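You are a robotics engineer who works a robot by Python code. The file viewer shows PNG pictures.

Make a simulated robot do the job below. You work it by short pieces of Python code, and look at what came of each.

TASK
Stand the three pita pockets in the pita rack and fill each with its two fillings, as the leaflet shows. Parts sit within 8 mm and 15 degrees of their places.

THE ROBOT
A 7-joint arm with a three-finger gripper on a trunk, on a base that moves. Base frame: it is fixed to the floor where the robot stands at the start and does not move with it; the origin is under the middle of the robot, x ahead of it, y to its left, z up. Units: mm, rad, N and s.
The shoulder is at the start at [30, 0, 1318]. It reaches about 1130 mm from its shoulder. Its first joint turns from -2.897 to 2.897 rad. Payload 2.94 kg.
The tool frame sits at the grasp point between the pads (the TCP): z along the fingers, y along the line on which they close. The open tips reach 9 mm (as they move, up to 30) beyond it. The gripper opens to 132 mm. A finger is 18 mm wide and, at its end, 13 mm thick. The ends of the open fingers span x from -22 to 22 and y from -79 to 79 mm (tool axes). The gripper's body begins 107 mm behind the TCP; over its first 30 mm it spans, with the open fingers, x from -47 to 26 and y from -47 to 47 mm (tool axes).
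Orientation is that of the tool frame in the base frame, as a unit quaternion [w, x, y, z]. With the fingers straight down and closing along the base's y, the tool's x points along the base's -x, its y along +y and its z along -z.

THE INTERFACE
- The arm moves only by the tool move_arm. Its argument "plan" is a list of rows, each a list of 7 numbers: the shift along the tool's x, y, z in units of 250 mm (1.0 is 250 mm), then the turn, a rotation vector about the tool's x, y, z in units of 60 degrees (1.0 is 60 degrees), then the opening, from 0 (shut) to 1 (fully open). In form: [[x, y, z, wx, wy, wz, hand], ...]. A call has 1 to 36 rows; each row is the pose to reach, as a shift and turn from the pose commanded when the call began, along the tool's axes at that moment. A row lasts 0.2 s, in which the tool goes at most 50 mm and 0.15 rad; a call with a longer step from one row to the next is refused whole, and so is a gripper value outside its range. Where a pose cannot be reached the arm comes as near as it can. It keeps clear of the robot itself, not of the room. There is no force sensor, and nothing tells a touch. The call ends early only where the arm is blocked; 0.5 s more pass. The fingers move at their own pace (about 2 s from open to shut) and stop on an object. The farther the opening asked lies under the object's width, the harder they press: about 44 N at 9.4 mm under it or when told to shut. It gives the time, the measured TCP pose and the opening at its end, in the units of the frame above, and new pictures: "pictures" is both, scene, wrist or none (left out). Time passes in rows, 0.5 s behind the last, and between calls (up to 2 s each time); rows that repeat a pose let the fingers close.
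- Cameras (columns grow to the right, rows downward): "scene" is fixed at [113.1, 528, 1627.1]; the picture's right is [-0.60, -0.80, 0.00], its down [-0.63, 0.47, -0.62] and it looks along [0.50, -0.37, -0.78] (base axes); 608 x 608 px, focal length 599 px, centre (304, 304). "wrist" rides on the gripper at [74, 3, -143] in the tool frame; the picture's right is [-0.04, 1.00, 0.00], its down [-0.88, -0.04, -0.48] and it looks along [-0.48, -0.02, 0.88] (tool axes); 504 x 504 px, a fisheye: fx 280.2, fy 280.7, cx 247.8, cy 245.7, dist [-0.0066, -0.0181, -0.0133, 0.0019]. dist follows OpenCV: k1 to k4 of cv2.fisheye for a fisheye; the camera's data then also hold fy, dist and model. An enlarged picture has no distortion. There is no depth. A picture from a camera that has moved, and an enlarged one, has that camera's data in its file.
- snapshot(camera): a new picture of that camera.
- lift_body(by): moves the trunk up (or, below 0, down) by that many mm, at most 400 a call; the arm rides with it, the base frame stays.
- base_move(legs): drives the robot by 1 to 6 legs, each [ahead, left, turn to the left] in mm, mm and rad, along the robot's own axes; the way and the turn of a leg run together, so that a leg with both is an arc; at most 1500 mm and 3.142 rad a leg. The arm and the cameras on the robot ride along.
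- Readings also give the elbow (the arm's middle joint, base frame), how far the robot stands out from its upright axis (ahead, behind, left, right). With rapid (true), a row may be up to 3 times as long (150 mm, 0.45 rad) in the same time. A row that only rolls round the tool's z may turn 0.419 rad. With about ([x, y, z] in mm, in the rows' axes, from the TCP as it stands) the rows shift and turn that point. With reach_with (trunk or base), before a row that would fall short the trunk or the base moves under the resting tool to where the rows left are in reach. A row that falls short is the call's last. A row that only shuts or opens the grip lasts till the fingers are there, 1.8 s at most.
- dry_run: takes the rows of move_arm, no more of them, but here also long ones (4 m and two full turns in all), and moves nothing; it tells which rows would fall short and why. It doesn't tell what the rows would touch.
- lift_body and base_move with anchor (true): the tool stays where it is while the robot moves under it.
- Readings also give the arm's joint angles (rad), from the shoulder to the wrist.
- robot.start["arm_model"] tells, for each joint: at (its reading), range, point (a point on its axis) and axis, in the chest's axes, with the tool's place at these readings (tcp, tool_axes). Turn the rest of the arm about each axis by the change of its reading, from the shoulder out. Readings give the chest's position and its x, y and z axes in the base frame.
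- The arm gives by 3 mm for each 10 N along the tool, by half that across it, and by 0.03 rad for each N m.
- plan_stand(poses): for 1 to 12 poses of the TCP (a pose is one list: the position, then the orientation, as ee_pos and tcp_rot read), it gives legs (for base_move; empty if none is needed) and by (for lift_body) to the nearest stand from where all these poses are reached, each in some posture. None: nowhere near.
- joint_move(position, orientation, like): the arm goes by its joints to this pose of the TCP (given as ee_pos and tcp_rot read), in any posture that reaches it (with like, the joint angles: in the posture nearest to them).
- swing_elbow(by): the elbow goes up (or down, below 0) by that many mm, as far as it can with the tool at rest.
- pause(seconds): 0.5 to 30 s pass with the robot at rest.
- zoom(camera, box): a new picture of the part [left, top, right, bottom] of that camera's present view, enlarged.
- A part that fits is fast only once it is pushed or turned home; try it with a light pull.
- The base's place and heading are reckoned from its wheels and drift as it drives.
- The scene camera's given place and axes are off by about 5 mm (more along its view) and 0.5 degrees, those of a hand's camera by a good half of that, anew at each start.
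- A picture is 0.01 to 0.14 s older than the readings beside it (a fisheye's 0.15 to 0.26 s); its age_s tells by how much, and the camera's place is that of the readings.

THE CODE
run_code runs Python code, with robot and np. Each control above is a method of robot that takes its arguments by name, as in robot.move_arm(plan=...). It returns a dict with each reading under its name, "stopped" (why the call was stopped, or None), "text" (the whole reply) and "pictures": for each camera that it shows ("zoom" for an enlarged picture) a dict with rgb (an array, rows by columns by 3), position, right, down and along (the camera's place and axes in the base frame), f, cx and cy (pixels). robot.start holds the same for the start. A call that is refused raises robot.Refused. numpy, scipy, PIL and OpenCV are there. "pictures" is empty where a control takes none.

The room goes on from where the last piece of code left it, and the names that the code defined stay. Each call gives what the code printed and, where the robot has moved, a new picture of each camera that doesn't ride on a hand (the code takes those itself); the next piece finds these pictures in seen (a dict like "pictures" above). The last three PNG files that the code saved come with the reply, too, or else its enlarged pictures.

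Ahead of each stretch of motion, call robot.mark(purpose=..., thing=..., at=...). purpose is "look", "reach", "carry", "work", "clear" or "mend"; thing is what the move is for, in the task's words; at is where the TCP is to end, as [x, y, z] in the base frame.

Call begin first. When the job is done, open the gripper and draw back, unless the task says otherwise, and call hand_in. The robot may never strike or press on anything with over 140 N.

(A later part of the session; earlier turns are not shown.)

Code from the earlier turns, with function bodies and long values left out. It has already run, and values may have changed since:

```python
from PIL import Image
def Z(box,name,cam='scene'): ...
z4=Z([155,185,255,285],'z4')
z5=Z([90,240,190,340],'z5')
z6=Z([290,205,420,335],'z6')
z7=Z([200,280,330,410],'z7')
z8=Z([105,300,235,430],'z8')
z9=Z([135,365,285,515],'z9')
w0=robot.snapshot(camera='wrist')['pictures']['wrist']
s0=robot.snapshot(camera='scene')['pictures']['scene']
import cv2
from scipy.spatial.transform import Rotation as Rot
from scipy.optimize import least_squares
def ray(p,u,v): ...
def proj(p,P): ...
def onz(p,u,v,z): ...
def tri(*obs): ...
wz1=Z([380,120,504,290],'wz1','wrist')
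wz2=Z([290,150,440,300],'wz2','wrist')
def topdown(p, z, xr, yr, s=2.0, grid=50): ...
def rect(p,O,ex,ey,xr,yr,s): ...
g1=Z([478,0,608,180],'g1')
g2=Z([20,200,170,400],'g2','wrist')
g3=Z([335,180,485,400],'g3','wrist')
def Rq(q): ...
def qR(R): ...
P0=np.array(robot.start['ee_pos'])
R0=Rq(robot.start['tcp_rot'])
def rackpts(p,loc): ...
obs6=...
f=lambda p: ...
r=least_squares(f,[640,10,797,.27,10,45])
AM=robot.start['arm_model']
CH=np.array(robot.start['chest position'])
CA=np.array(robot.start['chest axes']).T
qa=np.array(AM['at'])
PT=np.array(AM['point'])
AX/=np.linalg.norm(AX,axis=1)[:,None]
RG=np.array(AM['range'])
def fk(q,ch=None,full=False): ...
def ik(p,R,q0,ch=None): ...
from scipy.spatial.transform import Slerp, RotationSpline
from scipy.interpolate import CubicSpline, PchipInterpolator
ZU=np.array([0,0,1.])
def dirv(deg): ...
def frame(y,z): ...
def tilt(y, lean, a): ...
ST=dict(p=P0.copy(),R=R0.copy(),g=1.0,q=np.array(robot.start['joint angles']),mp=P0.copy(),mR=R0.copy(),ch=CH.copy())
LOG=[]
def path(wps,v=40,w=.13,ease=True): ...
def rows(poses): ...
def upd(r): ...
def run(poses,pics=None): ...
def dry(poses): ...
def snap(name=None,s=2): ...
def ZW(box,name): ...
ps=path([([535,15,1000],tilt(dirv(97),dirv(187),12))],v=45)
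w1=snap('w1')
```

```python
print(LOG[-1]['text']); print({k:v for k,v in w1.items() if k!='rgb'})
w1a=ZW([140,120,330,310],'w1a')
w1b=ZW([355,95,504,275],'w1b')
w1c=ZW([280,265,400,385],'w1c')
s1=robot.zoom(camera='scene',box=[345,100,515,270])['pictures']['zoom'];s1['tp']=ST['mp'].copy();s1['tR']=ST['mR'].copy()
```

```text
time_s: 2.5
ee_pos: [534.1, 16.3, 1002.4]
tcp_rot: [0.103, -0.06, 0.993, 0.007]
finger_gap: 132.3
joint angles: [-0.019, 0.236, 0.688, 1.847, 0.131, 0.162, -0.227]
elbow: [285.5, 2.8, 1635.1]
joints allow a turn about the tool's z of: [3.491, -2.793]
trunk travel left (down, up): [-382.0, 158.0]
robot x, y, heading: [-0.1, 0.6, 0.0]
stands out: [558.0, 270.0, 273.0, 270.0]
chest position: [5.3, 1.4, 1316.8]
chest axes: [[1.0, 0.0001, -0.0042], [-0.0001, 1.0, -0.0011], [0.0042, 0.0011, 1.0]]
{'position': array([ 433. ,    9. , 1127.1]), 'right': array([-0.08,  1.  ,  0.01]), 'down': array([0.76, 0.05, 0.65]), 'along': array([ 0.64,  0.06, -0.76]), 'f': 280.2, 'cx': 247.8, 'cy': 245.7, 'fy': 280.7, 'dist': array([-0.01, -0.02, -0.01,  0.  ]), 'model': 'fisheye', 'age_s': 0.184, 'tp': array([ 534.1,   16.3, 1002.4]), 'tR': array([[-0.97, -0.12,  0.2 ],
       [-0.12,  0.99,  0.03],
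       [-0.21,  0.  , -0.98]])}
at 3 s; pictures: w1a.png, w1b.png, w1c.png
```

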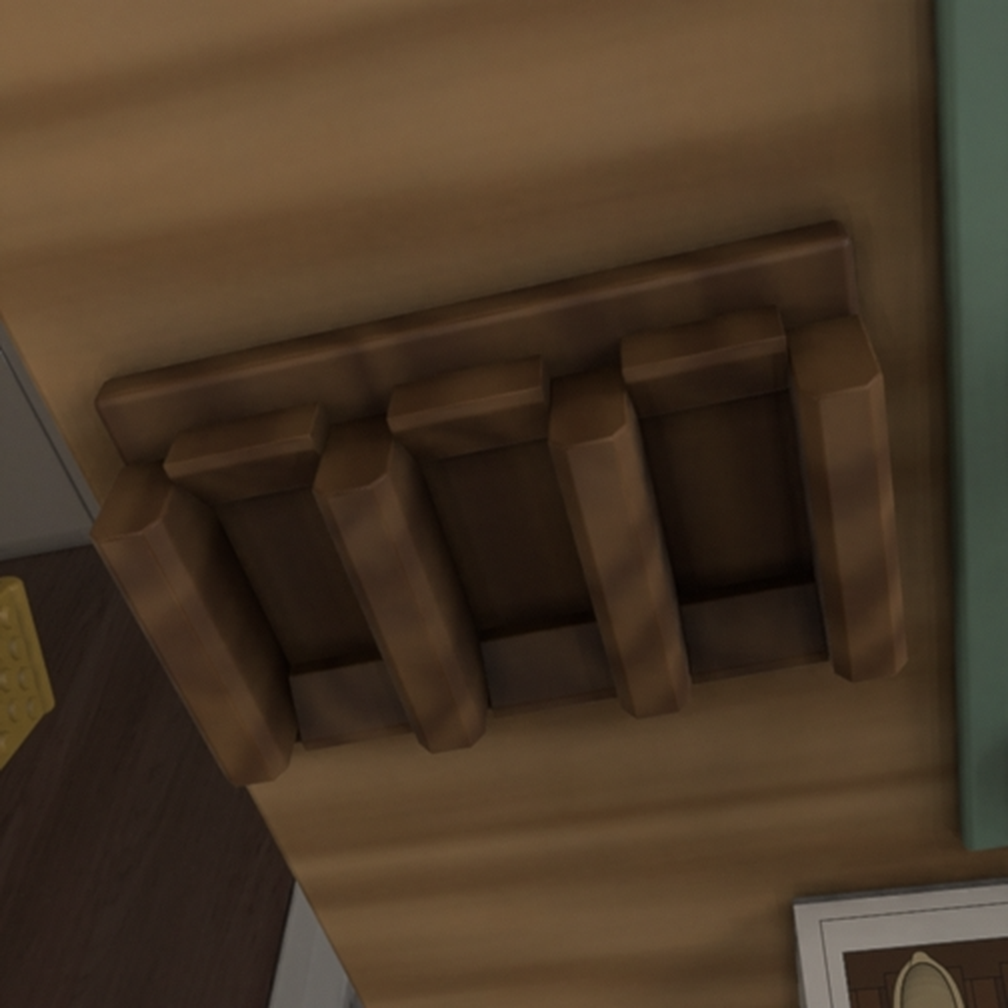

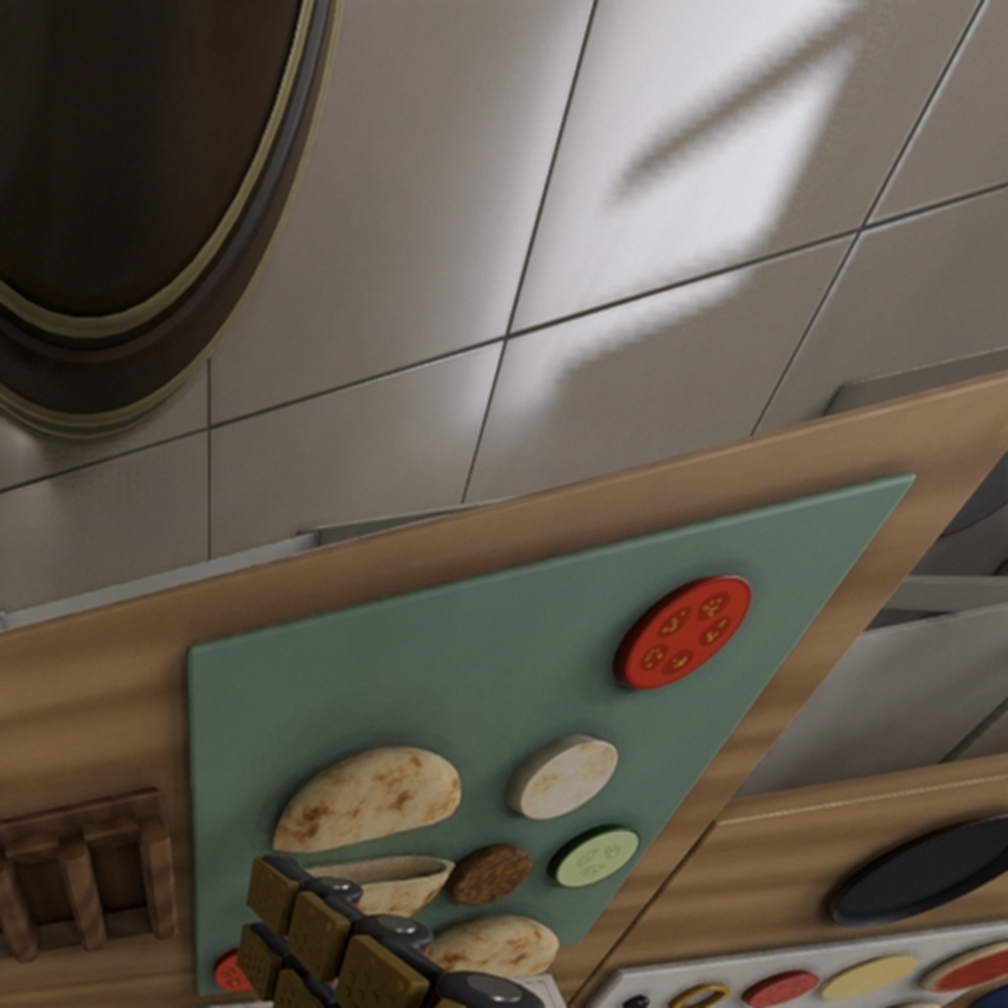

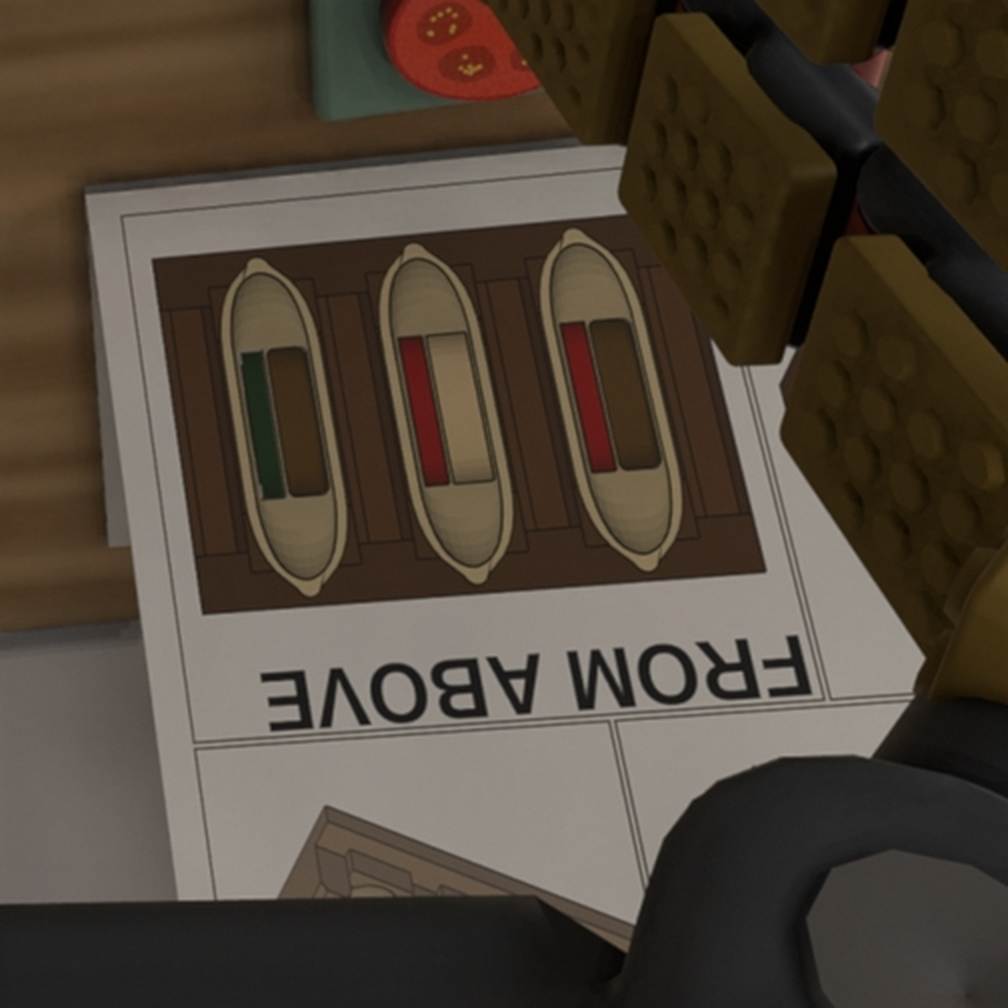

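```python
ps=path([([562,254,915],tilt(dirv(103.6),dirv(193.6),28))],v=45)
run(ps)
w2=snap('w2')
w2a=ZW([140,150,370,380],'w2a')
```

```text
t 4.5 stop None pos [563.3 253.9 916.1] err [ 1.3 -0.1  1.1] rerr [-0.15 -0.09 -0.15] gap 132.3 q [-0.5   0.54  0.7   1.7   0.43 -0.3  -0.18] chz 1327.9
at 4 s; pictures: scene, w2.png, w2a.png
```

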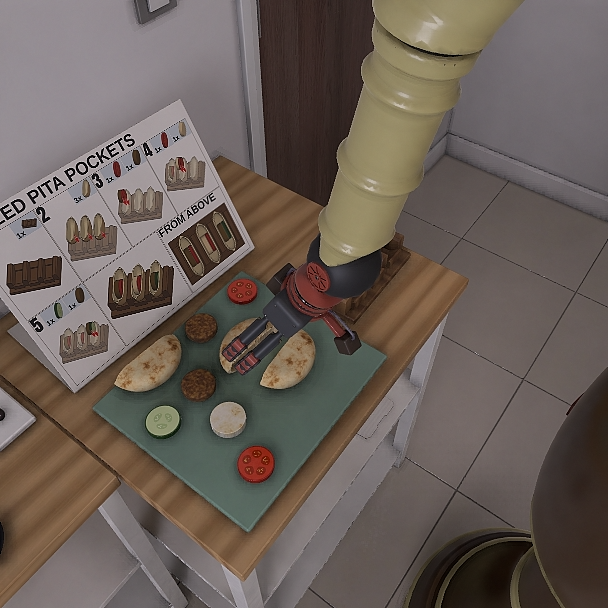

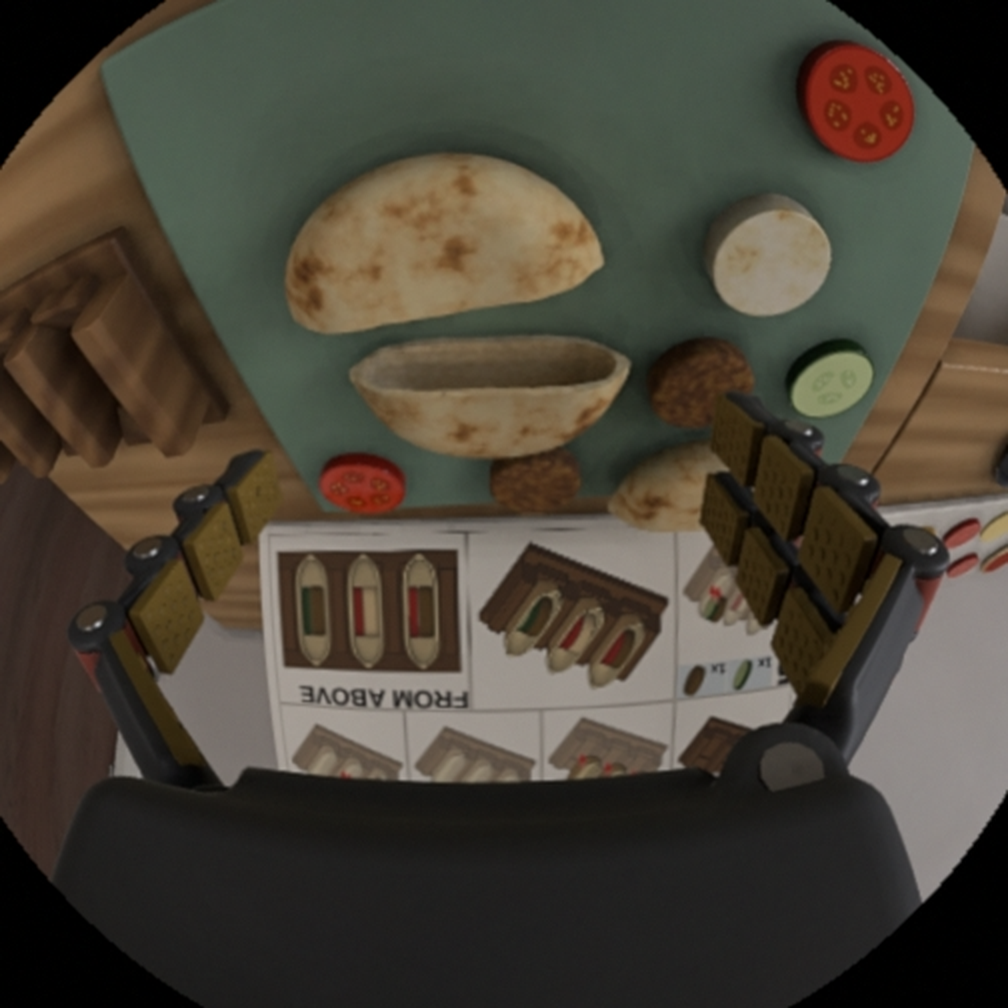

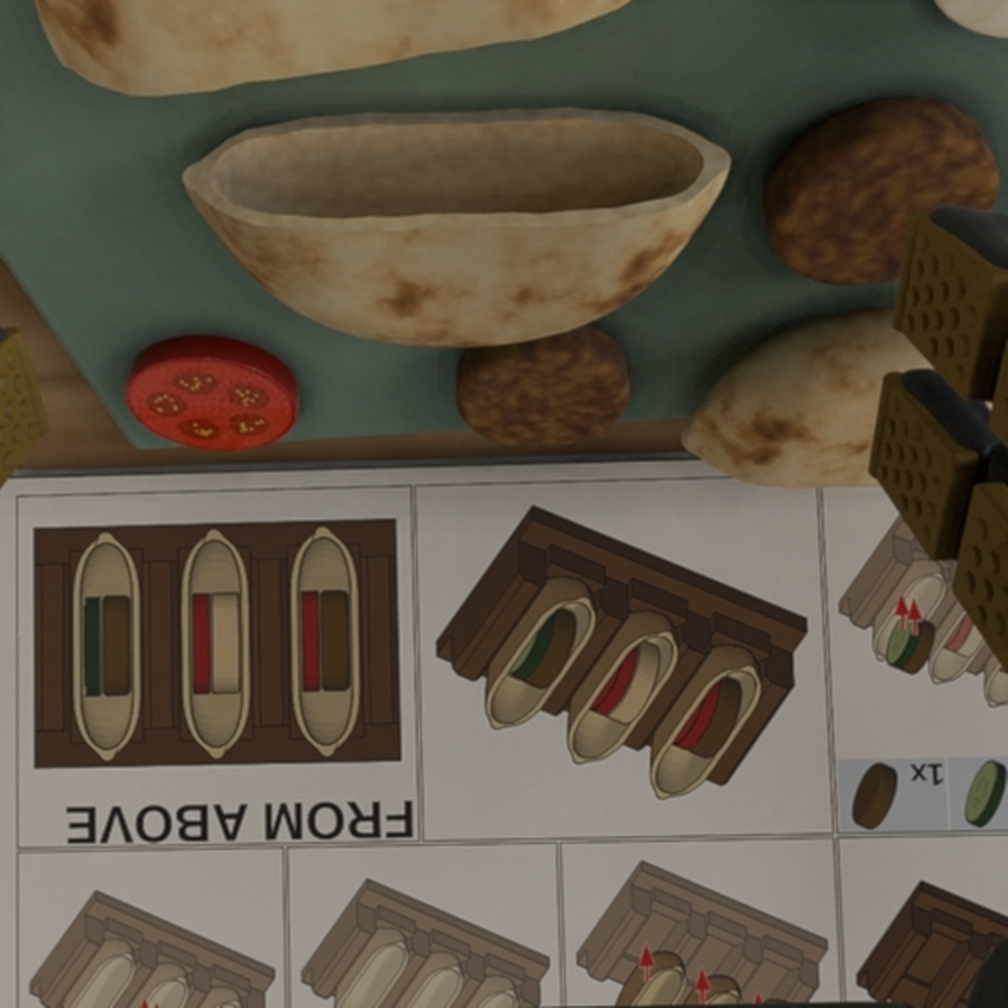

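```python
fa=ZW([95,205,165,285],'fa')
fb=ZW([335,185,415,295],'fb')
s2=Z([205,290,305,390],'s2');s2['tp']=ST['mp'].copy();s2['tR']=ST['mR'].copy()
```

```text
at 4 s; pictures: fa.png, fb.png, s2.png
```

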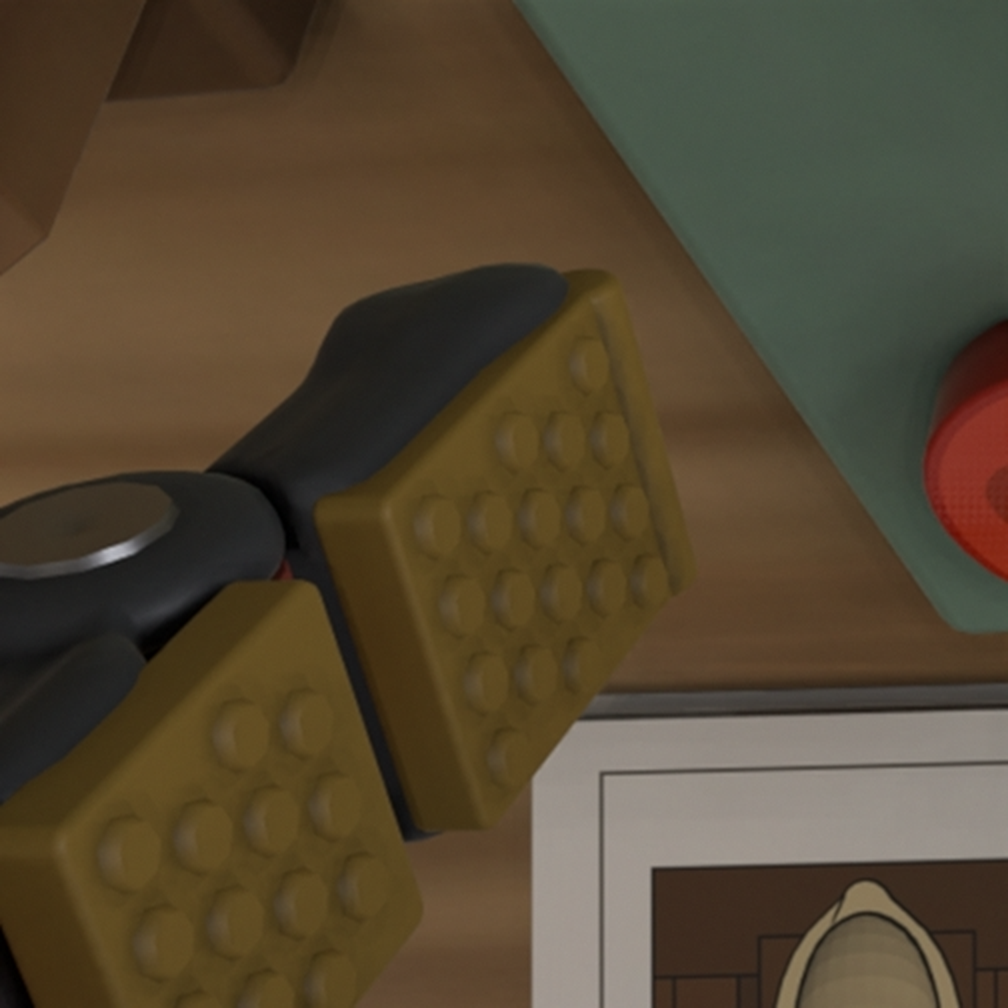

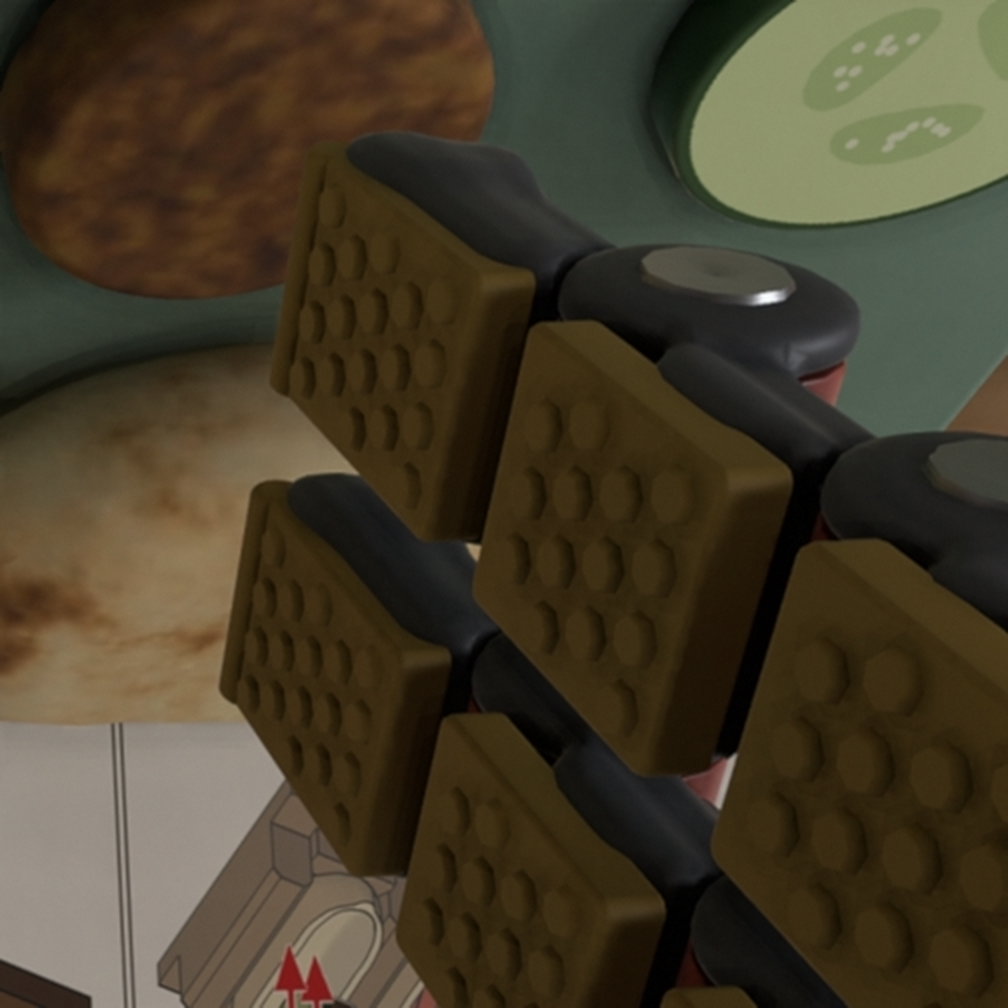

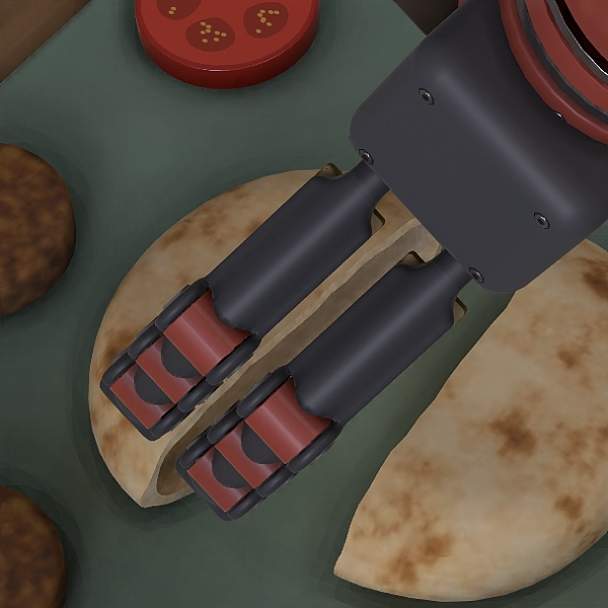

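```python
w2b=ZW([310,10,470,220],'w2b')
w2c=ZW([130,60,330,240],'w2c')
w2d=ZW([0,20,140,250],'w2d')
```

```text
at 4 s; pictures: w2b.png, w2c.png, w2d.png
```

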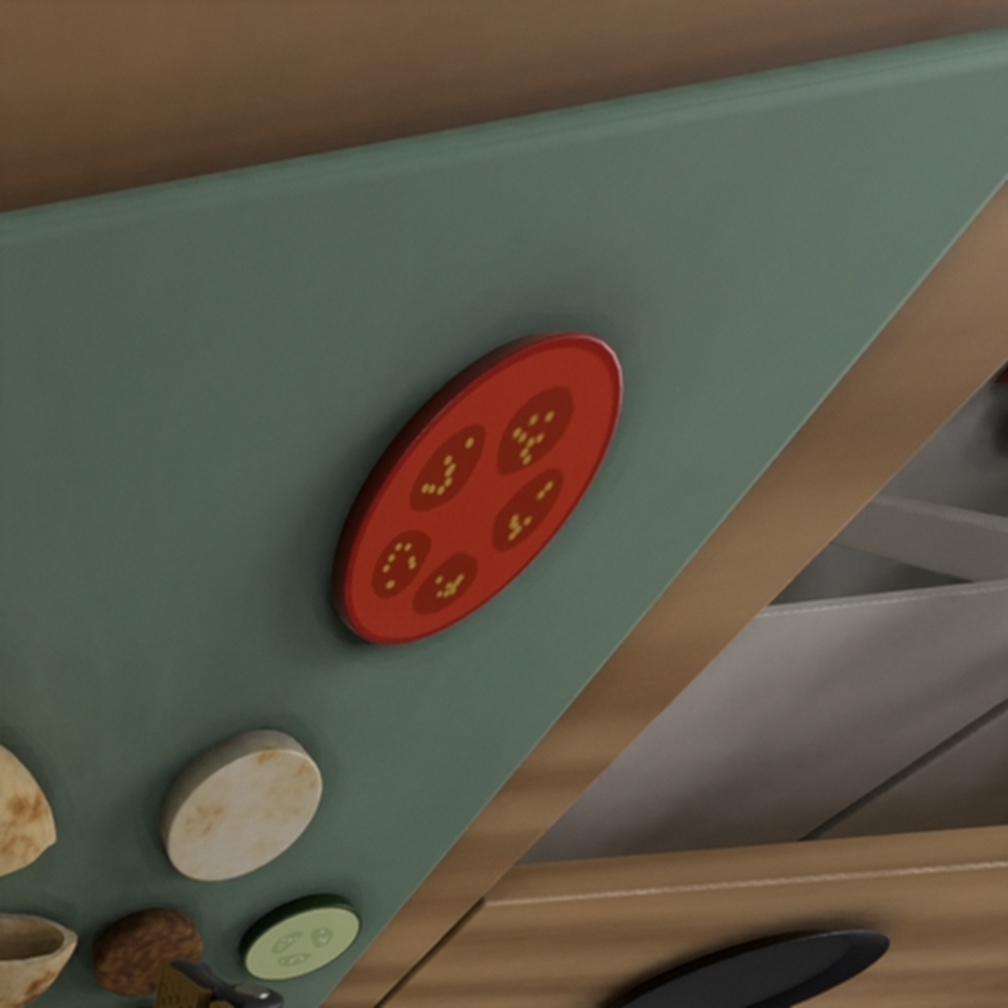

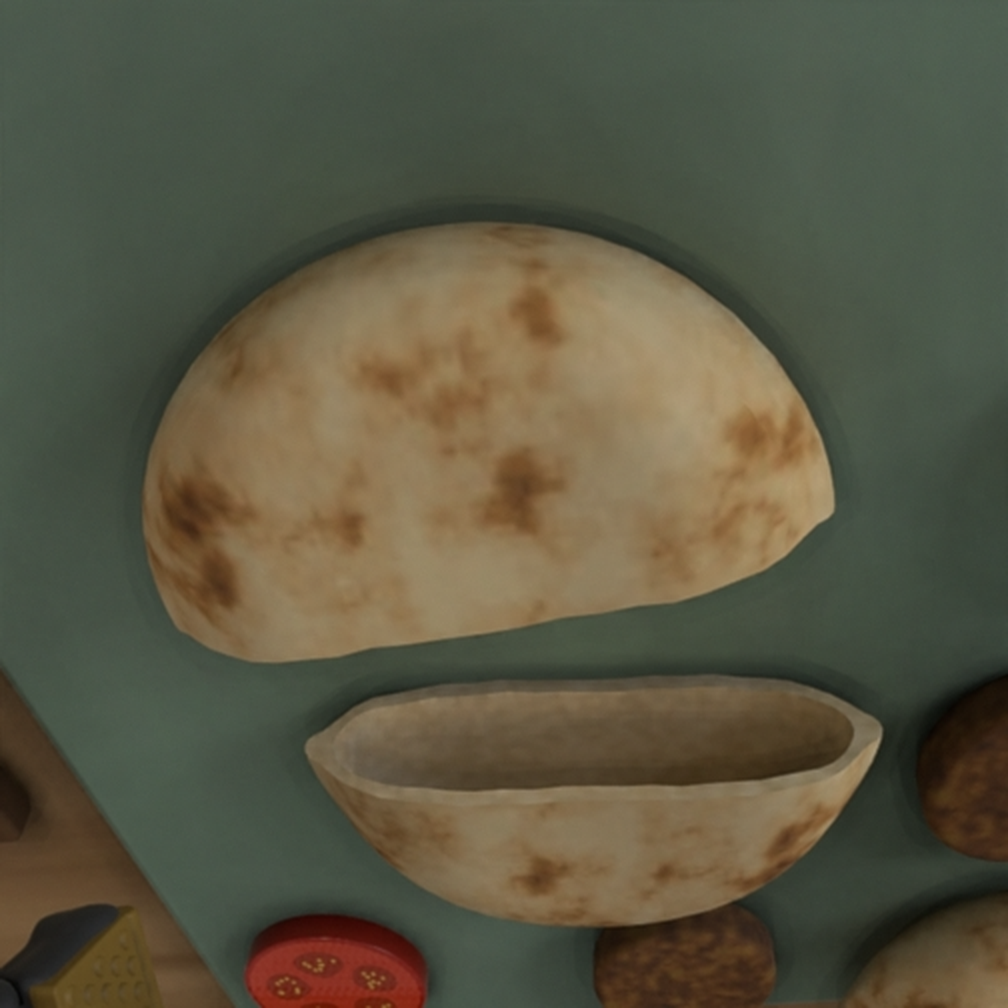

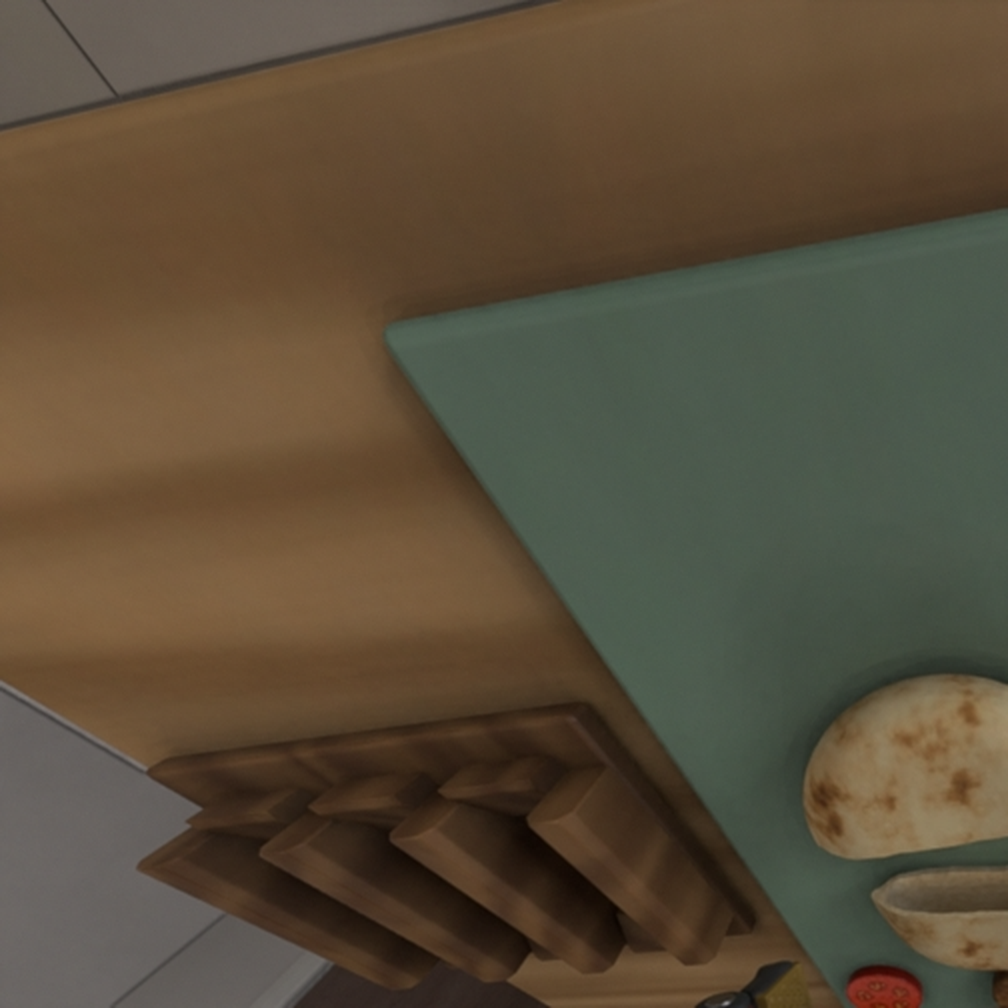

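```python
for p in (w0,wz1,wz2,g1,g2,g3): p['tp']=P0.copy();p['tR']=R0.copy()
def iswrist(p): return np.linalg.norm(np.array(p['position'])-s0['position'])>1
CAL=dict(s=np.zeros(6),w=np.zeros(6))
def cam(p,cal=None,dp=None):
    cal=cal or CAL; c=dict(p)
    if iswrist(p):
        R=p['tR']; D=R@Rot.from_rotvec(cal['w'][3:]).as_matrix()@R.T; pos=p['position']+R@cal['w'][:3]
        if dp is not None:
            E=Rot.from_rotvec(dp[3:]).as_matrix(); D=E@D; pos=p['tp']+E@(pos-p['tp'])+dp[:3]
    else:
        D=Rot.from_rotvec(cal['s'][3:]).as_matrix(); pos=p['position']+cal['s'][:3]
    c['position']=pos
    for k in('right','down','along'): c[k]=D@p[k]
    return c
def O(p,u,v,s=1): return (p,u/s,v/s)
PTS={
'lTL':[O(z4,79,355),O(w1c,765,572,2),O(w2a,401,760,2)],
'lTR':[O(z4,421,107),O(w1c,202,613,2),O(w2a,35,767,2)],
'lBR':[O(z4,548,357),O(w1c,153,258,2),O(w2a,34,527,2),O(fa,652,868,2)],
'l3a':[O(z5,137,481),O(w2a,807,618,2)],
'l3b':[O(z5,497,391),O(w2a,533,505,2)],
'lfr':[O(z4,579,378),O(w1c,121,215,2),O(w2a,17,495,2),O(fa,601,773,2)],
'Br':[O(z7,375,211),O(wz1,194,338),O(w2a,183,176,2)],
'Bl':[O(z7,136,437),O(wz1,341,310),O(w2a,731,160,2),O(w1b,455,866,2)],
'Al':[O(z7,280,487),O(w2c,834,512,2)],
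'Ar':[O(z7,474,230),O(w2c,180,628,2),O(wz1,184,310)],
'Cl':[O(z8,44,392),O(wz1,453,385)],
'Cr':[O(z8,321,162),O(w2a,682,440,2),O(wz1,310,412)],
'd80':[O(z6,288,428),O(w1a,799,391,2),O(w2d,528,817,2)],
'd20':[O(z6,375,327),O(w1a,551,443,2),O(w2d,390,835,2)],
'd-40':[O(z6,457,234),O(w1a,314,488,2),O(w2d,260,852,2)],
'd-100':[O(z6,534,146),O(w1a,93,531,2),O(w2d,137,866,2)],
'pNL':[O(z6,299,543),O(w1a,850,235,2),O(w2d,578,716,2)],
'pNR':[O(z6,565,226),O(w1a,96,404,2),O(wz2,61,272),O(w2d,147,770,2)],
'bNR':[O(s0,773,713,2),O(w1b,188,657,2),O(w2d,388,342,2),O(wz1,108,182)],
'bNL':[O(s0,497,1058,2),O(w1b,915,477,2)],
't1a':[O(z9,494,360),O(w2b,401,564,2),O(w1b,654,658,2)],
't1b':[O(z9,511,429),O(w2b,535,430,2),O(w1b,712,607,2)],
't1c':[O(z9,453,383),O(w2b,445,583,2),O(w1b,680,662,2)],
't2a':[O(z7,228,62),O(w2a,194,383,2)],
't2b':[O(z7,184,73),O(w2a,246,397,2)],
'cu1':[O(z9,109,248),O(fb,873,60,2)],
}
del PTS['cu1']
# tool-frame points: (x,side,which) 
FT=[((9,-1,0),O(fa,617,276,2)),((-9,-1,0),O(fa,697,582,2)),((9,-1,1),O(fa,383,502,2)),((-9,-1,1),O(fa,484,828,2)),
((22,1,0),O(fb,306,150,2)),((4,1,0),O(fb,269,388,2)),((22,1,1),O(fb,490,277,2)),((4,1,1),O(fb,436,540,2)),((-4,1,0),O(fb,252,484,2)),((-22,1,0),O(fb,218,697,2)),((-4,1,1),O(fb,410,655,2)),((-22,1,1),O(fb,362,876,2)),
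((-9,-1,0),O(g1,740,673,1.6)),((9,-1,0),O(g1,793,705,1.6)),((-9,-1,1),O(g1,775,596,1.6)),((9,-1,1),O(g1,827,626,1.6))]
SC=[((-1,0),O(g1,649,212,1.6)),((1,0),O(g1,769,271,1.6)),((-1,1),O(g1,598,371,1.6)),((1,1),O(g1,711,430,1.6)),((-1,0),O(s2,426,96)),((1,0),O(s2,542,221)),((-1,1),O(s2,366,157)),((1,1),O(s2,476,275))]
def pkey(p): return tuple(np.round(p['tp'],1))
def BA(verbose=True):
    keys=sorted({pkey(o[0]) for v in PTS.values() for o in v if iswrist(o[0])}|{pkey(o[1][0]) for o in FT+SC}); names=list(PTS)
    X0=np.array([tri(*[(cam(o[0]),o[1],o[2]) for o in PTS[n]])[0] for n in names])
    def unpack(x):
        cal=dict(s=x[:6],w=x[6:12]);fp=x[12:19];dps=dict(zip(keys,x[19:19+6*len(keys)].reshape(-1,6)));X=x[19+6*len(keys):].reshape(-1,3);return cal,fp,dps,X
    def res1(c,u,v,P):
        o,d=ray(c,u,v);e=P-o;dist=np.linalg.norm(e);e=e/dist;cr=np.cross(d,e)*dist;return cr/(.25+.0005*dist)
    def f(x,det=False):
        cal,fp,dps,X=unpack(x);r=[];cache={};lab=[]
        def C(p):
            if id(p) not in cache: cache[id(p)]=cam(p,cal,dps[pkey(p)] if iswrist(p) else None)
            return cache[id(p)]
        def W(p,loc):
            d=dps[pkey(p)];return p['tp']+d[:3]+Rot.from_rotvec(d[3:]).as_matrix()@p['tR']@np.array(loc)
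        for n,P in zip(names,X):
            for p,u,v in PTS[n]: r.append(res1(C(p),u,v,P));lab.append(n)
        for (xx,sd,k),(p,u,v) in FT: r.append(res1(C(p),u,v,W(p,[xx,sd*fp[0],fp[1+k]])));lab.append('F')
        for (sx,k),(p,u,v) in SC: r.append(res1(C(p),u,v,W(p,[sx*fp[3],fp[4],fp[5+k]])));lab.append('S')
        if det: return [(l,round(float(np.linalg.norm(a)),1)) for l,a in zip(lab,r)]
        r+= [cal['s'][:3]/5,cal['s'][3:]/.007,cal['w'][:3]/2.5,cal['w'][3:]/.004,[(fp[0]-66.4)/.4,(fp[1]-8.7)/.5,(fp[4]-47)/1]]
        for d in dps.values(): r+=[d[:3]/.6,d[3:]/.002]
        return np.concatenate(r)
    x0=np.r_[CAL['s'],CAL['w'],66.4,9,-15,17,47,-160,-115,np.zeros(6*len(keys)),X0.ravel()]
    r=least_squares(f,x0,loss='soft_l1',x_scale='jac',max_nfev=25);cal,fp,dps,X=unpack(r.x)
    CAL.update(cal)
    if verbose:
        print('scene',cal['s'][:3],np.degrees(cal['s'][3:]),'wrist',cal['w'][:3],np.degrees(cal['w'][3:]),'fp',fp)
        for k,d in dps.items():print(k,d[:3],np.degrees(d[3:]))
        print(f(r.x,True))
        for n,P in zip(names,X):print(n,P)
    return dict(zip(names,X)),dps
XP,DPS=BA()
```

```text
scene [-3.18  1.78  8.36] [-0.05  0.   -0.09] wrist [-1.47  1.99  2.96] [0.32 0.14 0.1 ] fp [  67.17    8.59  -17.28   16.98   46.96 -160.67 -120.79]
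(np.float64(495.3), np.float64(-208.5), np.float64(1092.0)) [-0.06  0.12 -0.25] [-0.03  0.09 -0.05]
(np.float64(534.1), np.float64(16.3), np.float64(1002.4)) [1.19 0.06 0.16] [-0.18 -0.04  0.12]
(np.float64(563.3), np.float64(253.9), np.float64(916.1)) [-0.65 -0.22  0.02] [ 0.23 -0.06 -0.15]
[('lTL', 0.4), ('lTL', 0.1), ('lTL', 0.2), ('lTR', 0.3), ('lTR', 0.2), ('lTR', 0.3), ('lBR', 0.2), ('lBR', 0.2), ('lBR', 0.4), ('lBR', 0.3), ('l3a', 0.2), ('l3a', 0.1), ('l3b', 0.0), ('l3b', 0.0), ('lfr', 0.2), ('lfr', 0.1), ('lfr', 0.4), ('lfr', 0.4), ('Br', 0.5), ('Br', 2.2), ('Br', 0.9), ('Bl', 4.0), ('Bl', 2.1), ('Bl', 2.9), ('Bl', 2.1), ('Al', 1.5), ('Al', 0.5), ('Ar', 0.5), ('Ar', 1.5), ('Ar', 4.1), ('Cl', 0.2), ('Cl', 0.2), ('Cr', 0.8), ('Cr', 0.9), ('Cr', 1.0), ('d80', 0.7), ('d80', 0.2), ('d80', 0.4), ('d20', 0.4), ('d20', 0.1), ('d20', 0.1), ('d-40', 0.5), ('d-40', 1.8), ('d-40', 1.4), ('d-100', 0.4), ('d-100', 2.2), ('d-100', 1.6), ('pNL', 1.7), ('pNL', 1.6), ('pNL', 1.0), ('pNR', 0.7), ('pNR', 0.6), ('pNR', 2.6), ('pNR', 3.1), ('bNR', 1.8), ('bNR', 4.5), ('bNR', 1.2), ('bNR', 0.4), ('bNL', 0.8), ('bNL', 0.5), ('t1a', 0.3), ('t1a', 0.3), ('t1a', 0.3), ('t1b', 0.3), ('t1b', 0.6), ('t1b', 0.7), ('t1c', 0.6), ('t1c', 0.8), ('t1c', 0.8), ('t2a', 0.5), ('t2a', 0.2), ('t2b', 0.7), ('t2b', 0.4), ('F', 0.8), ('F', 1.1), ('F', 1.2), ('F', 2.8), ('F', 2.1), ('F', 1.8), ('F', 2.2), ('F', 3.0), ('F', 1.8), ('F', 3.0), ('F', 2.0), ('F', 2.6), ('F', 1.0), ('F', 0.5), ('F', 0.5), ('F', 0.3), ('S', 0.2), ('S', 0.1), ('S', 0.2), ('S', 0.2), ('S', 0.4), ('S', 0.2), ('S', 0.3), ('S', 0.2)]
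lTL [827.88 281.54 897.77]
lTR [859.14 148.36 896.86]
lBR [814.83 138.6  820.2 ]
l3a [770.3  423.7  856.65]
l3b [770.21 321.62 818.49]
lfr [810.86 130.73 809.27]
Br [612.84 200.68 828.69]
Bl [586.26 321.02 831.1 ]
Al [539.51 292.7  829.93]
Ar [583.42 178.68 831.08]
Cl [672.39 473.9  833.64]
Cr [702.33 353.44 828.96]
d80 [578.66  74.77 845.29]
d20 [596.52  17.67 846.15]
d-40 [614.22 -39.66 846.35]
d-100 [631.23 -95.91 846.63]
pNL [555.09  87.61 809.9 ]
pNR [ 614.51 -102.82  809.85]
bNR [469.27  87.99 807.81]
bNL [368.85 427.84 811.89]
t1a [449.1  359.86 820.78]
t1b [424.04 369.66 820.79]
t1c [450.   376.08 821.06]
t2a [710.55 199.8  818.59]
t2b [716.85 215.57 817.71]
at 4 s; pictures: none, as the robot has not moved
```

```python
LEVEL=[['t1a','t1b','t1c','t2a','t2b'],['d80','d20','d-40','d-100'],['lTL','lTR'],['pNL','pNR']]
WT={'Br':.5,'Bl':.4,'Al':.4,'Ar':.3,'Cl':.4,'Cr':.4,'bNR':.4,'bNL':.4,'pNL':.5,'pNR':.5,'d-40':.7,'d-100':.7}
def BA(verbose=True):
    keys=sorted({pkey(o[0]) for v in PTS.values() for o in v if iswrist(o[0])}|{pkey(o[1][0]) for o in FT+SC}); names=list(PTS)
    X0=np.array([tri(*[(cam(o[0]),o[1],o[2]) for o in PTS[n]])[0] for n in names]);NF=10
    def unpack(x):
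        cal=dict(s=x[:6],w=x[6:12]);fp=x[12:12+NF];dps=dict(zip(keys,x[12+NF:12+NF+6*len(keys)].reshape(-1,6)));X=x[12+NF+6*len(keys):].reshape(-1,3);return cal,fp,dps,X
    def res1(c,u,v,P):
        o,d=ray(c,u,v);e=P-o;dist=np.linalg.norm(e);e=e/dist;cr=np.cross(d,e)*dist;return cr/(.25+.0003*dist)
    def f(x,det=False):
        cal,fp,dps,X=unpack(x);r=[];cache={};lab=[]
        def C(p):
            if id(p) not in cache: cache[id(p)]=cam(p,cal,dps[pkey(p)] if iswrist(p) else None)
            return cache[id(p)]
        def W(p,loc):
            d=dps[pkey(p)];return p['tp']+d[:3]+Rot.from_rotvec(d[3:]).as_matrix()@p['tR']@np.array(loc)
        for n,P in zip(names,X):
            for p,u,v in PTS[n]: r.append(res1(C(p),u,v,P)*WT.get(n,1));lab.append(n)
        for (xx,sd,k),(p,u,v) in FT:
            c0={9:0,-9:0,22:13,4:13,-4:-13,-22:-13}[xx]
            r.append(res1(C(p),u,v,W(p,[c0/13*fp[9]+(xx-c0)/9*fp[8],sd*(fp[7] if k else fp[0]),fp[1+k]])));lab.append('F')
        for (sx,k),(p,u,v) in SC: r.append(res1(C(p),u,v,W(p,[sx*fp[3],fp[4],fp[5+k]])));lab.append('S')
        if det: return ' '.join('%s:%.1f'%(l,np.linalg.norm(a)) for l,a in zip(lab,r))
        r+= [cal['s'][:3]/5,cal['s'][3:]/.007,cal['w'][:3]/2.5,cal['w'][3:]/.004,[(fp[0]-66.2)/.4,(fp[1]-8.7)/.5,(fp[4]-47)/1,(fp[8]-8.5)/.5,(fp[9]-13)/.4]]
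        for d in dps.values(): r+=[d[:3]/.6,d[3:]/.002]
        D=dict(zip(names,X))
        for L in LEVEL:
            zz=np.array([D[n][2] for n in L]);r.append((zz-zz.mean())/.2)
        return np.concatenate(r)
    x0=np.r_[CAL['s'],CAL['w'],66.4,9,-15,17,47,-160,-120,67,8.5,13,np.zeros(6*len(keys)),X0.ravel()]
    r=least_squares(f,x0,loss='soft_l1',x_scale='jac',max_nfev=25);cal,fp,dps,X=unpack(r.x)
    CAL.update(cal)
    if verbose:
        print('scene',cal['s'][:3],np.degrees(cal['s'][3:]),'wrist',cal['w'][:3],np.degrees(cal['w'][3:]),'fp',fp)
        for k,d in dps.items():print(np.array(k),d[:3],np.degrees(d[3:]))
        print(f(r.x,True))
        print('; '.join('%s %s'%(n,P) for n,P in zip(names,X)))
    return dict(zip(names,X)),dps
XP,DPS=BA()
zz=robot.start['pictures']['scene']
def multi_td(views,z,xr,yr,s,grid=10):
    return np.hstack([topdown(cam(v),z,xr,yr,s,grid) for v in views])
Image.fromarray(multi_td([z7,w2c],829,(490,680),(160,345),3.5,20)).save('m1.png')
```

```text
scene [-4.16  2.65  6.34] [-0.09 -0.16 -0.14] wrist [-0.8   2.15  4.25] [ 0.39 -0.15  0.07] fp [  66.32    8.58  -15.48   16.99   46.85 -159.64 -119.77   68.22    8.94   13.01]
[ 495.3 -208.5 1092. ] [-0.11  0.04 -0.14] [-0.    0.04 -0.01]
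[ 534.1   16.3 1002.4] [1.13 0.21 0.18] [-0.19 -0.03  0.1 ]
[563.3 253.9 916.1] [-0.48 -0.3  -0.09] [ 0.18 -0.07 -0.17]
lTL:0.6 lTL:0.2 lTL:0.4 lTR:0.1 lTR:0.3 lTR:0.8 lBR:0.1 lBR:0.2 lBR:0.4 lBR:0.3 l3a:0.3 l3a:0.2 l3b:0.1 l3b:0.1 lfr:0.3 lfr:0.2 lfr:0.4 lfr:0.5 Br:0.3 Br:1.2 Br:0.6 Bl:2.0 Bl:1.2 Bl:1.2 Bl:1.2 Al:0.7 Al:0.3 Ar:0.3 Ar:0.8 Ar:1.3 Cl:0.0 Cl:0.0 Cr:0.4 Cr:0.6 Cr:0.6 d80:0.6 d80:0.6 d80:1.6 d20:0.6 d20:0.3 d20:0.1 d-40:0.3 d-40:1.2 d-40:1.6 d-100:0.1 d-100:1.4 d-100:2.1 pNL:1.1 pNL:0.8 pNL:0.9 pNR:0.7 pNR:0.5 pNR:2.2 pNR:1.8 bNR:1.0 bNR:2.0 bNR:0.8 bNR:0.2 bNL:0.5 bNL:0.4 t1a:0.3 t1a:0.3 t1a:0.1 t1b:0.2 t1b:0.6 t1b:0.7 t1c:1.1 t1c:0.9 t1c:1.5 t2a:0.7 t2a:0.4 t2b:1.5 t2b:0.7 F:0.8 F:0.9 F:1.0 F:0.7 F:0.4 F:0.2 F:0.5 F:0.8 F:0.9 F:1.3 F:0.4 F:0.3 F:0.7 F:1.1 F:0.6 F:0.3 S:0.1 S:0.3 S:0.2 S:0.2 S:0.2 S:0.1 S:0.4 S:0.2
lTL [828.55 281.5  898.16]; lTR [859.04 148.36 898.05]; lBR [815.5  138.57 820.98]; l3a [771.11 423.54 856.78]; l3b [771.   321.45 818.84]; lfr [811.57 130.69 810.06]; Br [613.81 200.6  828.12]; Bl [587.11 320.92 830.38]; Al [540.43 292.64 828.97]; Ar [584.43 178.45 830.01]; Cl [673.1  473.8  833.58]; Cr [703.13 353.31 829.07]; d80 [579.24  74.95 845.46]; d20 [597.47  17.66 845.59]; d-40 [615.23 -39.76 845.58]; d-100 [632.5  -96.3  845.59]; pNL [555.98  87.61 809.5 ]; pNR [ 615.55 -102.88  809.51]; bNR [470.6   87.97 806.41]; bNL [370.19 427.86 809.97]; t1a [450.29 359.84 819.2 ]; t1b [425.25 369.57 819.19]; t1c [451.22 376.23 819.22]; t2a [710.82 199.87 819.18]; t2b [716.14 215.7  819.15]
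at 4 s; pictures: m1.png
```

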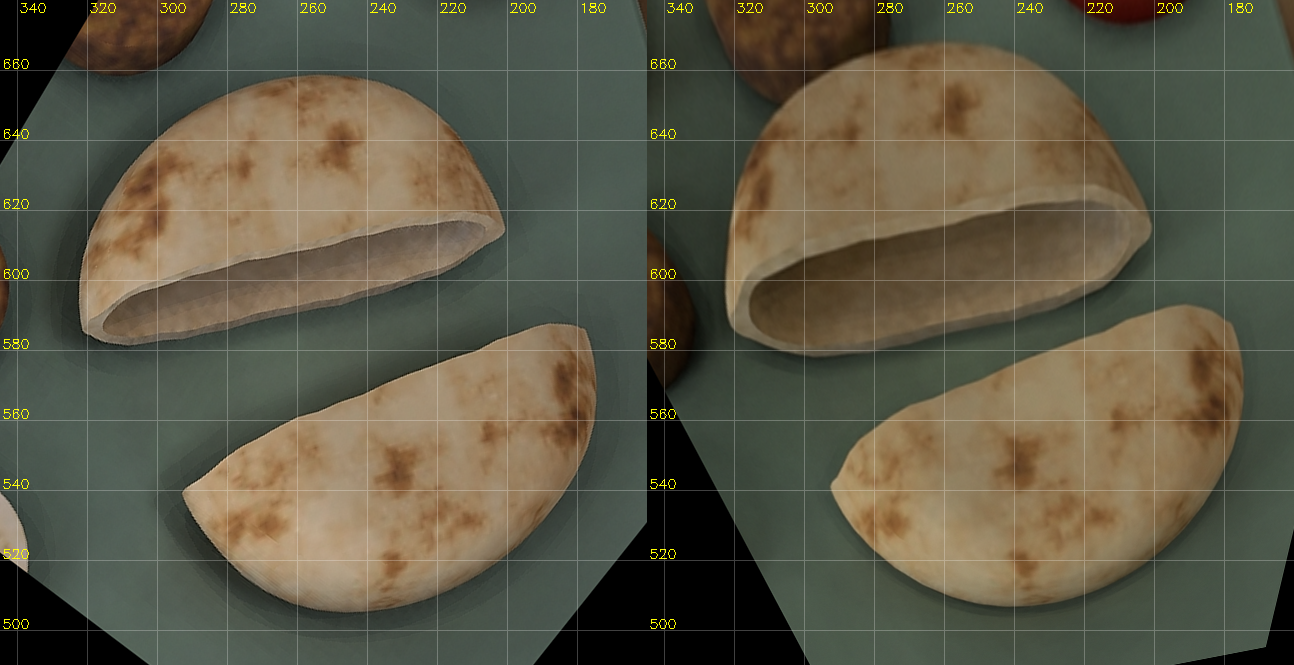

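```python
for n,a,b in [('pivot',(744,462),(246,588)),('k1',(578,664),(443,277)),('k2',(546,748),(306,186)),('k3',(522,835),(219,130))]:
    X,e_=tri((cam(g1),a[0]/1.6,a[1]/1.6),(cam(g3),b[0]/1.6,b[1]/1.6));print(n,R0.T@(X-P0),e_)
RC=np.array([646.4,12.1,0]);RY=17.5;E1=dirv(RY);E2=dirv(RY+90)
def slot(b,z): return RC+E2*b+ZU*z
def chk(name,p,R,q0):
    q,e=ik(np.array(p,float),R,q0,ST['ch']);J=fk(q,ST['ch'],True)[2];print(name,q,'err %.3f'%e,'wrist',J[5],'elbow',J[3]);return q
q=chk('pickB',[600,261,829],tilt(dirv(102.7),dirv(192.7),35),ST['q'])
qq=chk('placeB right',slot(60,865),tilt(E1,-E2,55),q)
qq=chk('placeB left',slot(60,865),tilt(-E1,E2,55),q)
q=chk('pickA',[562,235,829],tilt(dirv(111),dirv(21),40),ST['q'])
qq=chk('placeA right',slot(0,865),tilt(-E1,-E2,50),q)
qq=chk('placeA left',slot(0,865),tilt(E1,E2,50),q)
q=chk('pickC',[688,413,829],tilt(dirv(104),dirv(14),20),ST['q'])
qq=chk('placeC right',slot(-60,865),tilt(-E1,-E2,70),q)
q=chk('stack',[600,370,829],tilt(E1,E2,20),ST['q'])
qq=chk('fill right',slot(60,885),tilt(E1,-E2,70),q)
qq=chk('fill right',slot(-60,885),tilt(E1,-E2,70),q)
q=chk('stack',[600,370,829],tilt(-E1,-E2,20),ST['q'])
qq=chk('fill left',slot(60,885),tilt(-E1,E2,70),q)
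```

```text
pivot [  22.19   35.86 -109.65] [0.2, 0.2]
k1 [ 23.71  81.74 -72.2 ] [0.6, 0.6]
k2 [ 23.24  81.   -46.47] [1.4, 1.4]
k3 [ 23.74  80.07 -20.44] [0.6, 0.6]
pickB [-0.49  0.78  0.75  1.48  0.32 -0.49 -0.07] err 0.000 wrist [ 450.    227.2  1048.52] elbow [ 368.95  184.32 1453.12]
placeB right [0.22 1.25 0.35 1.02 0.84 1.28 0.48] err 0.000 wrist [ 694.34 -140.02 1018.78] elbow [ 455.29  -87.64 1353.78]
placeB left [-0.48  1.04  0.58  1.16 -1.18  1.06 -0.41] err 0.000 wrist [ 562.33  278.68 1018.75] elbow [ 398.69  194.52 1390.56]
pickA [-0.4   1.43  0.16  0.82  0.02  1.43  0.02] err 0.000 wrist [ 722.77  296.72 1034.35] elbow [ 440.07  177.66 1313.66]
placeA right [ 0.27  1.17  0.55  0.77  0.73  1.31 -2.59] err 0.000 wrist [ 708.2  -183.66 1037.3 ] elbow [ 436.   -107.71 1341.02]
placeA left [-0.35  0.75  1.19  0.67 -1.14  1.    2.5 ] err 0.000 wrist [ 584.6   207.89 1037.26] elbow [ 355.57  124.11 1372.87]
pickC [-0.52  1.85 -0.18  0.28  0.09  1.48  0.26] err 0.226 wrist [ 751.83  420.68 1089.62] elbow [ 406.4   221.68 1204.47]
placeC right [ 0.39  1.78  0.31  0.03  0.87  1.91 -2.37] err 0.000 wrist [ 740.24 -285.29  956.69] elbow [ 394.44 -143.63 1136.88]
stack [-0.7   1.19  0.27  1.07  2.69 -0.8  -0.83] err 0.000 wrist [ 572.42  457.42 1080.85] elbow [ 364.21  283.7  1394.82]
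fill right [0.26 1.47 0.11 1.02 0.92 1.54 0.46] err 0.000 wrist [ 704.05 -170.84  976.73] elbow [ 462.   -107.49 1307.66]
fill right [ 0.39  1.71 -0.03  0.65  0.83  1.77  0.6 ] err 0.000 wrist [ 740.11 -285.29  976.74] elbow [ 437.   -161.09 1231.33]
stack [-0.43  1.15  0.2   1.31 -2.43 -0.55  1.07] err 0.000 wrist [ 627.6   282.5  1080.82] elbow [ 421.96  187.03 1428.24]
fill left [-0.53  1.34  0.13  1.37 -1.26  1.3  -0.3 ] err 0.000 wrist [552.61 309.49 976.7 ] elbow [ 414.68  229.09 1359.6 ]
at 4 s; pictures: none, as the robot has not moved
```

```python
def tipz(g): return 8.6-37.5+np.sqrt(58.3**2-(44.6-(132.3-g)/2)**2)
def G(mm): return mm/132.3
RB=tilt(dirv(102.7),dirv(192.7),35)
cB=np.array([600.2,261.0,828.5])
pB=cB-RB@np.array([7.5,0,6.0])-np.array([.5,0,1.0])
print(pB)
ps=path([(pB-RB[:,2]*22+ZU*15,RB),(pB,RB,None,14)],v=30)
run(ps)
w3=snap('w3')
s3=Z([200,285,320,405],'s3')
```

```text
[602.34 261.59 836.72]
t 5.9 stop None pos [603.  260.9 838.1] err [ 0.66 -0.69  1.38] rerr [ 0.18 -0.1   0.11] gap 132.3 q [-0.49  0.74  0.77  1.49  0.33 -0.49 -0.07] chz 1325.8
at 6 s; pictures: scene, w3.png, s3.png
```

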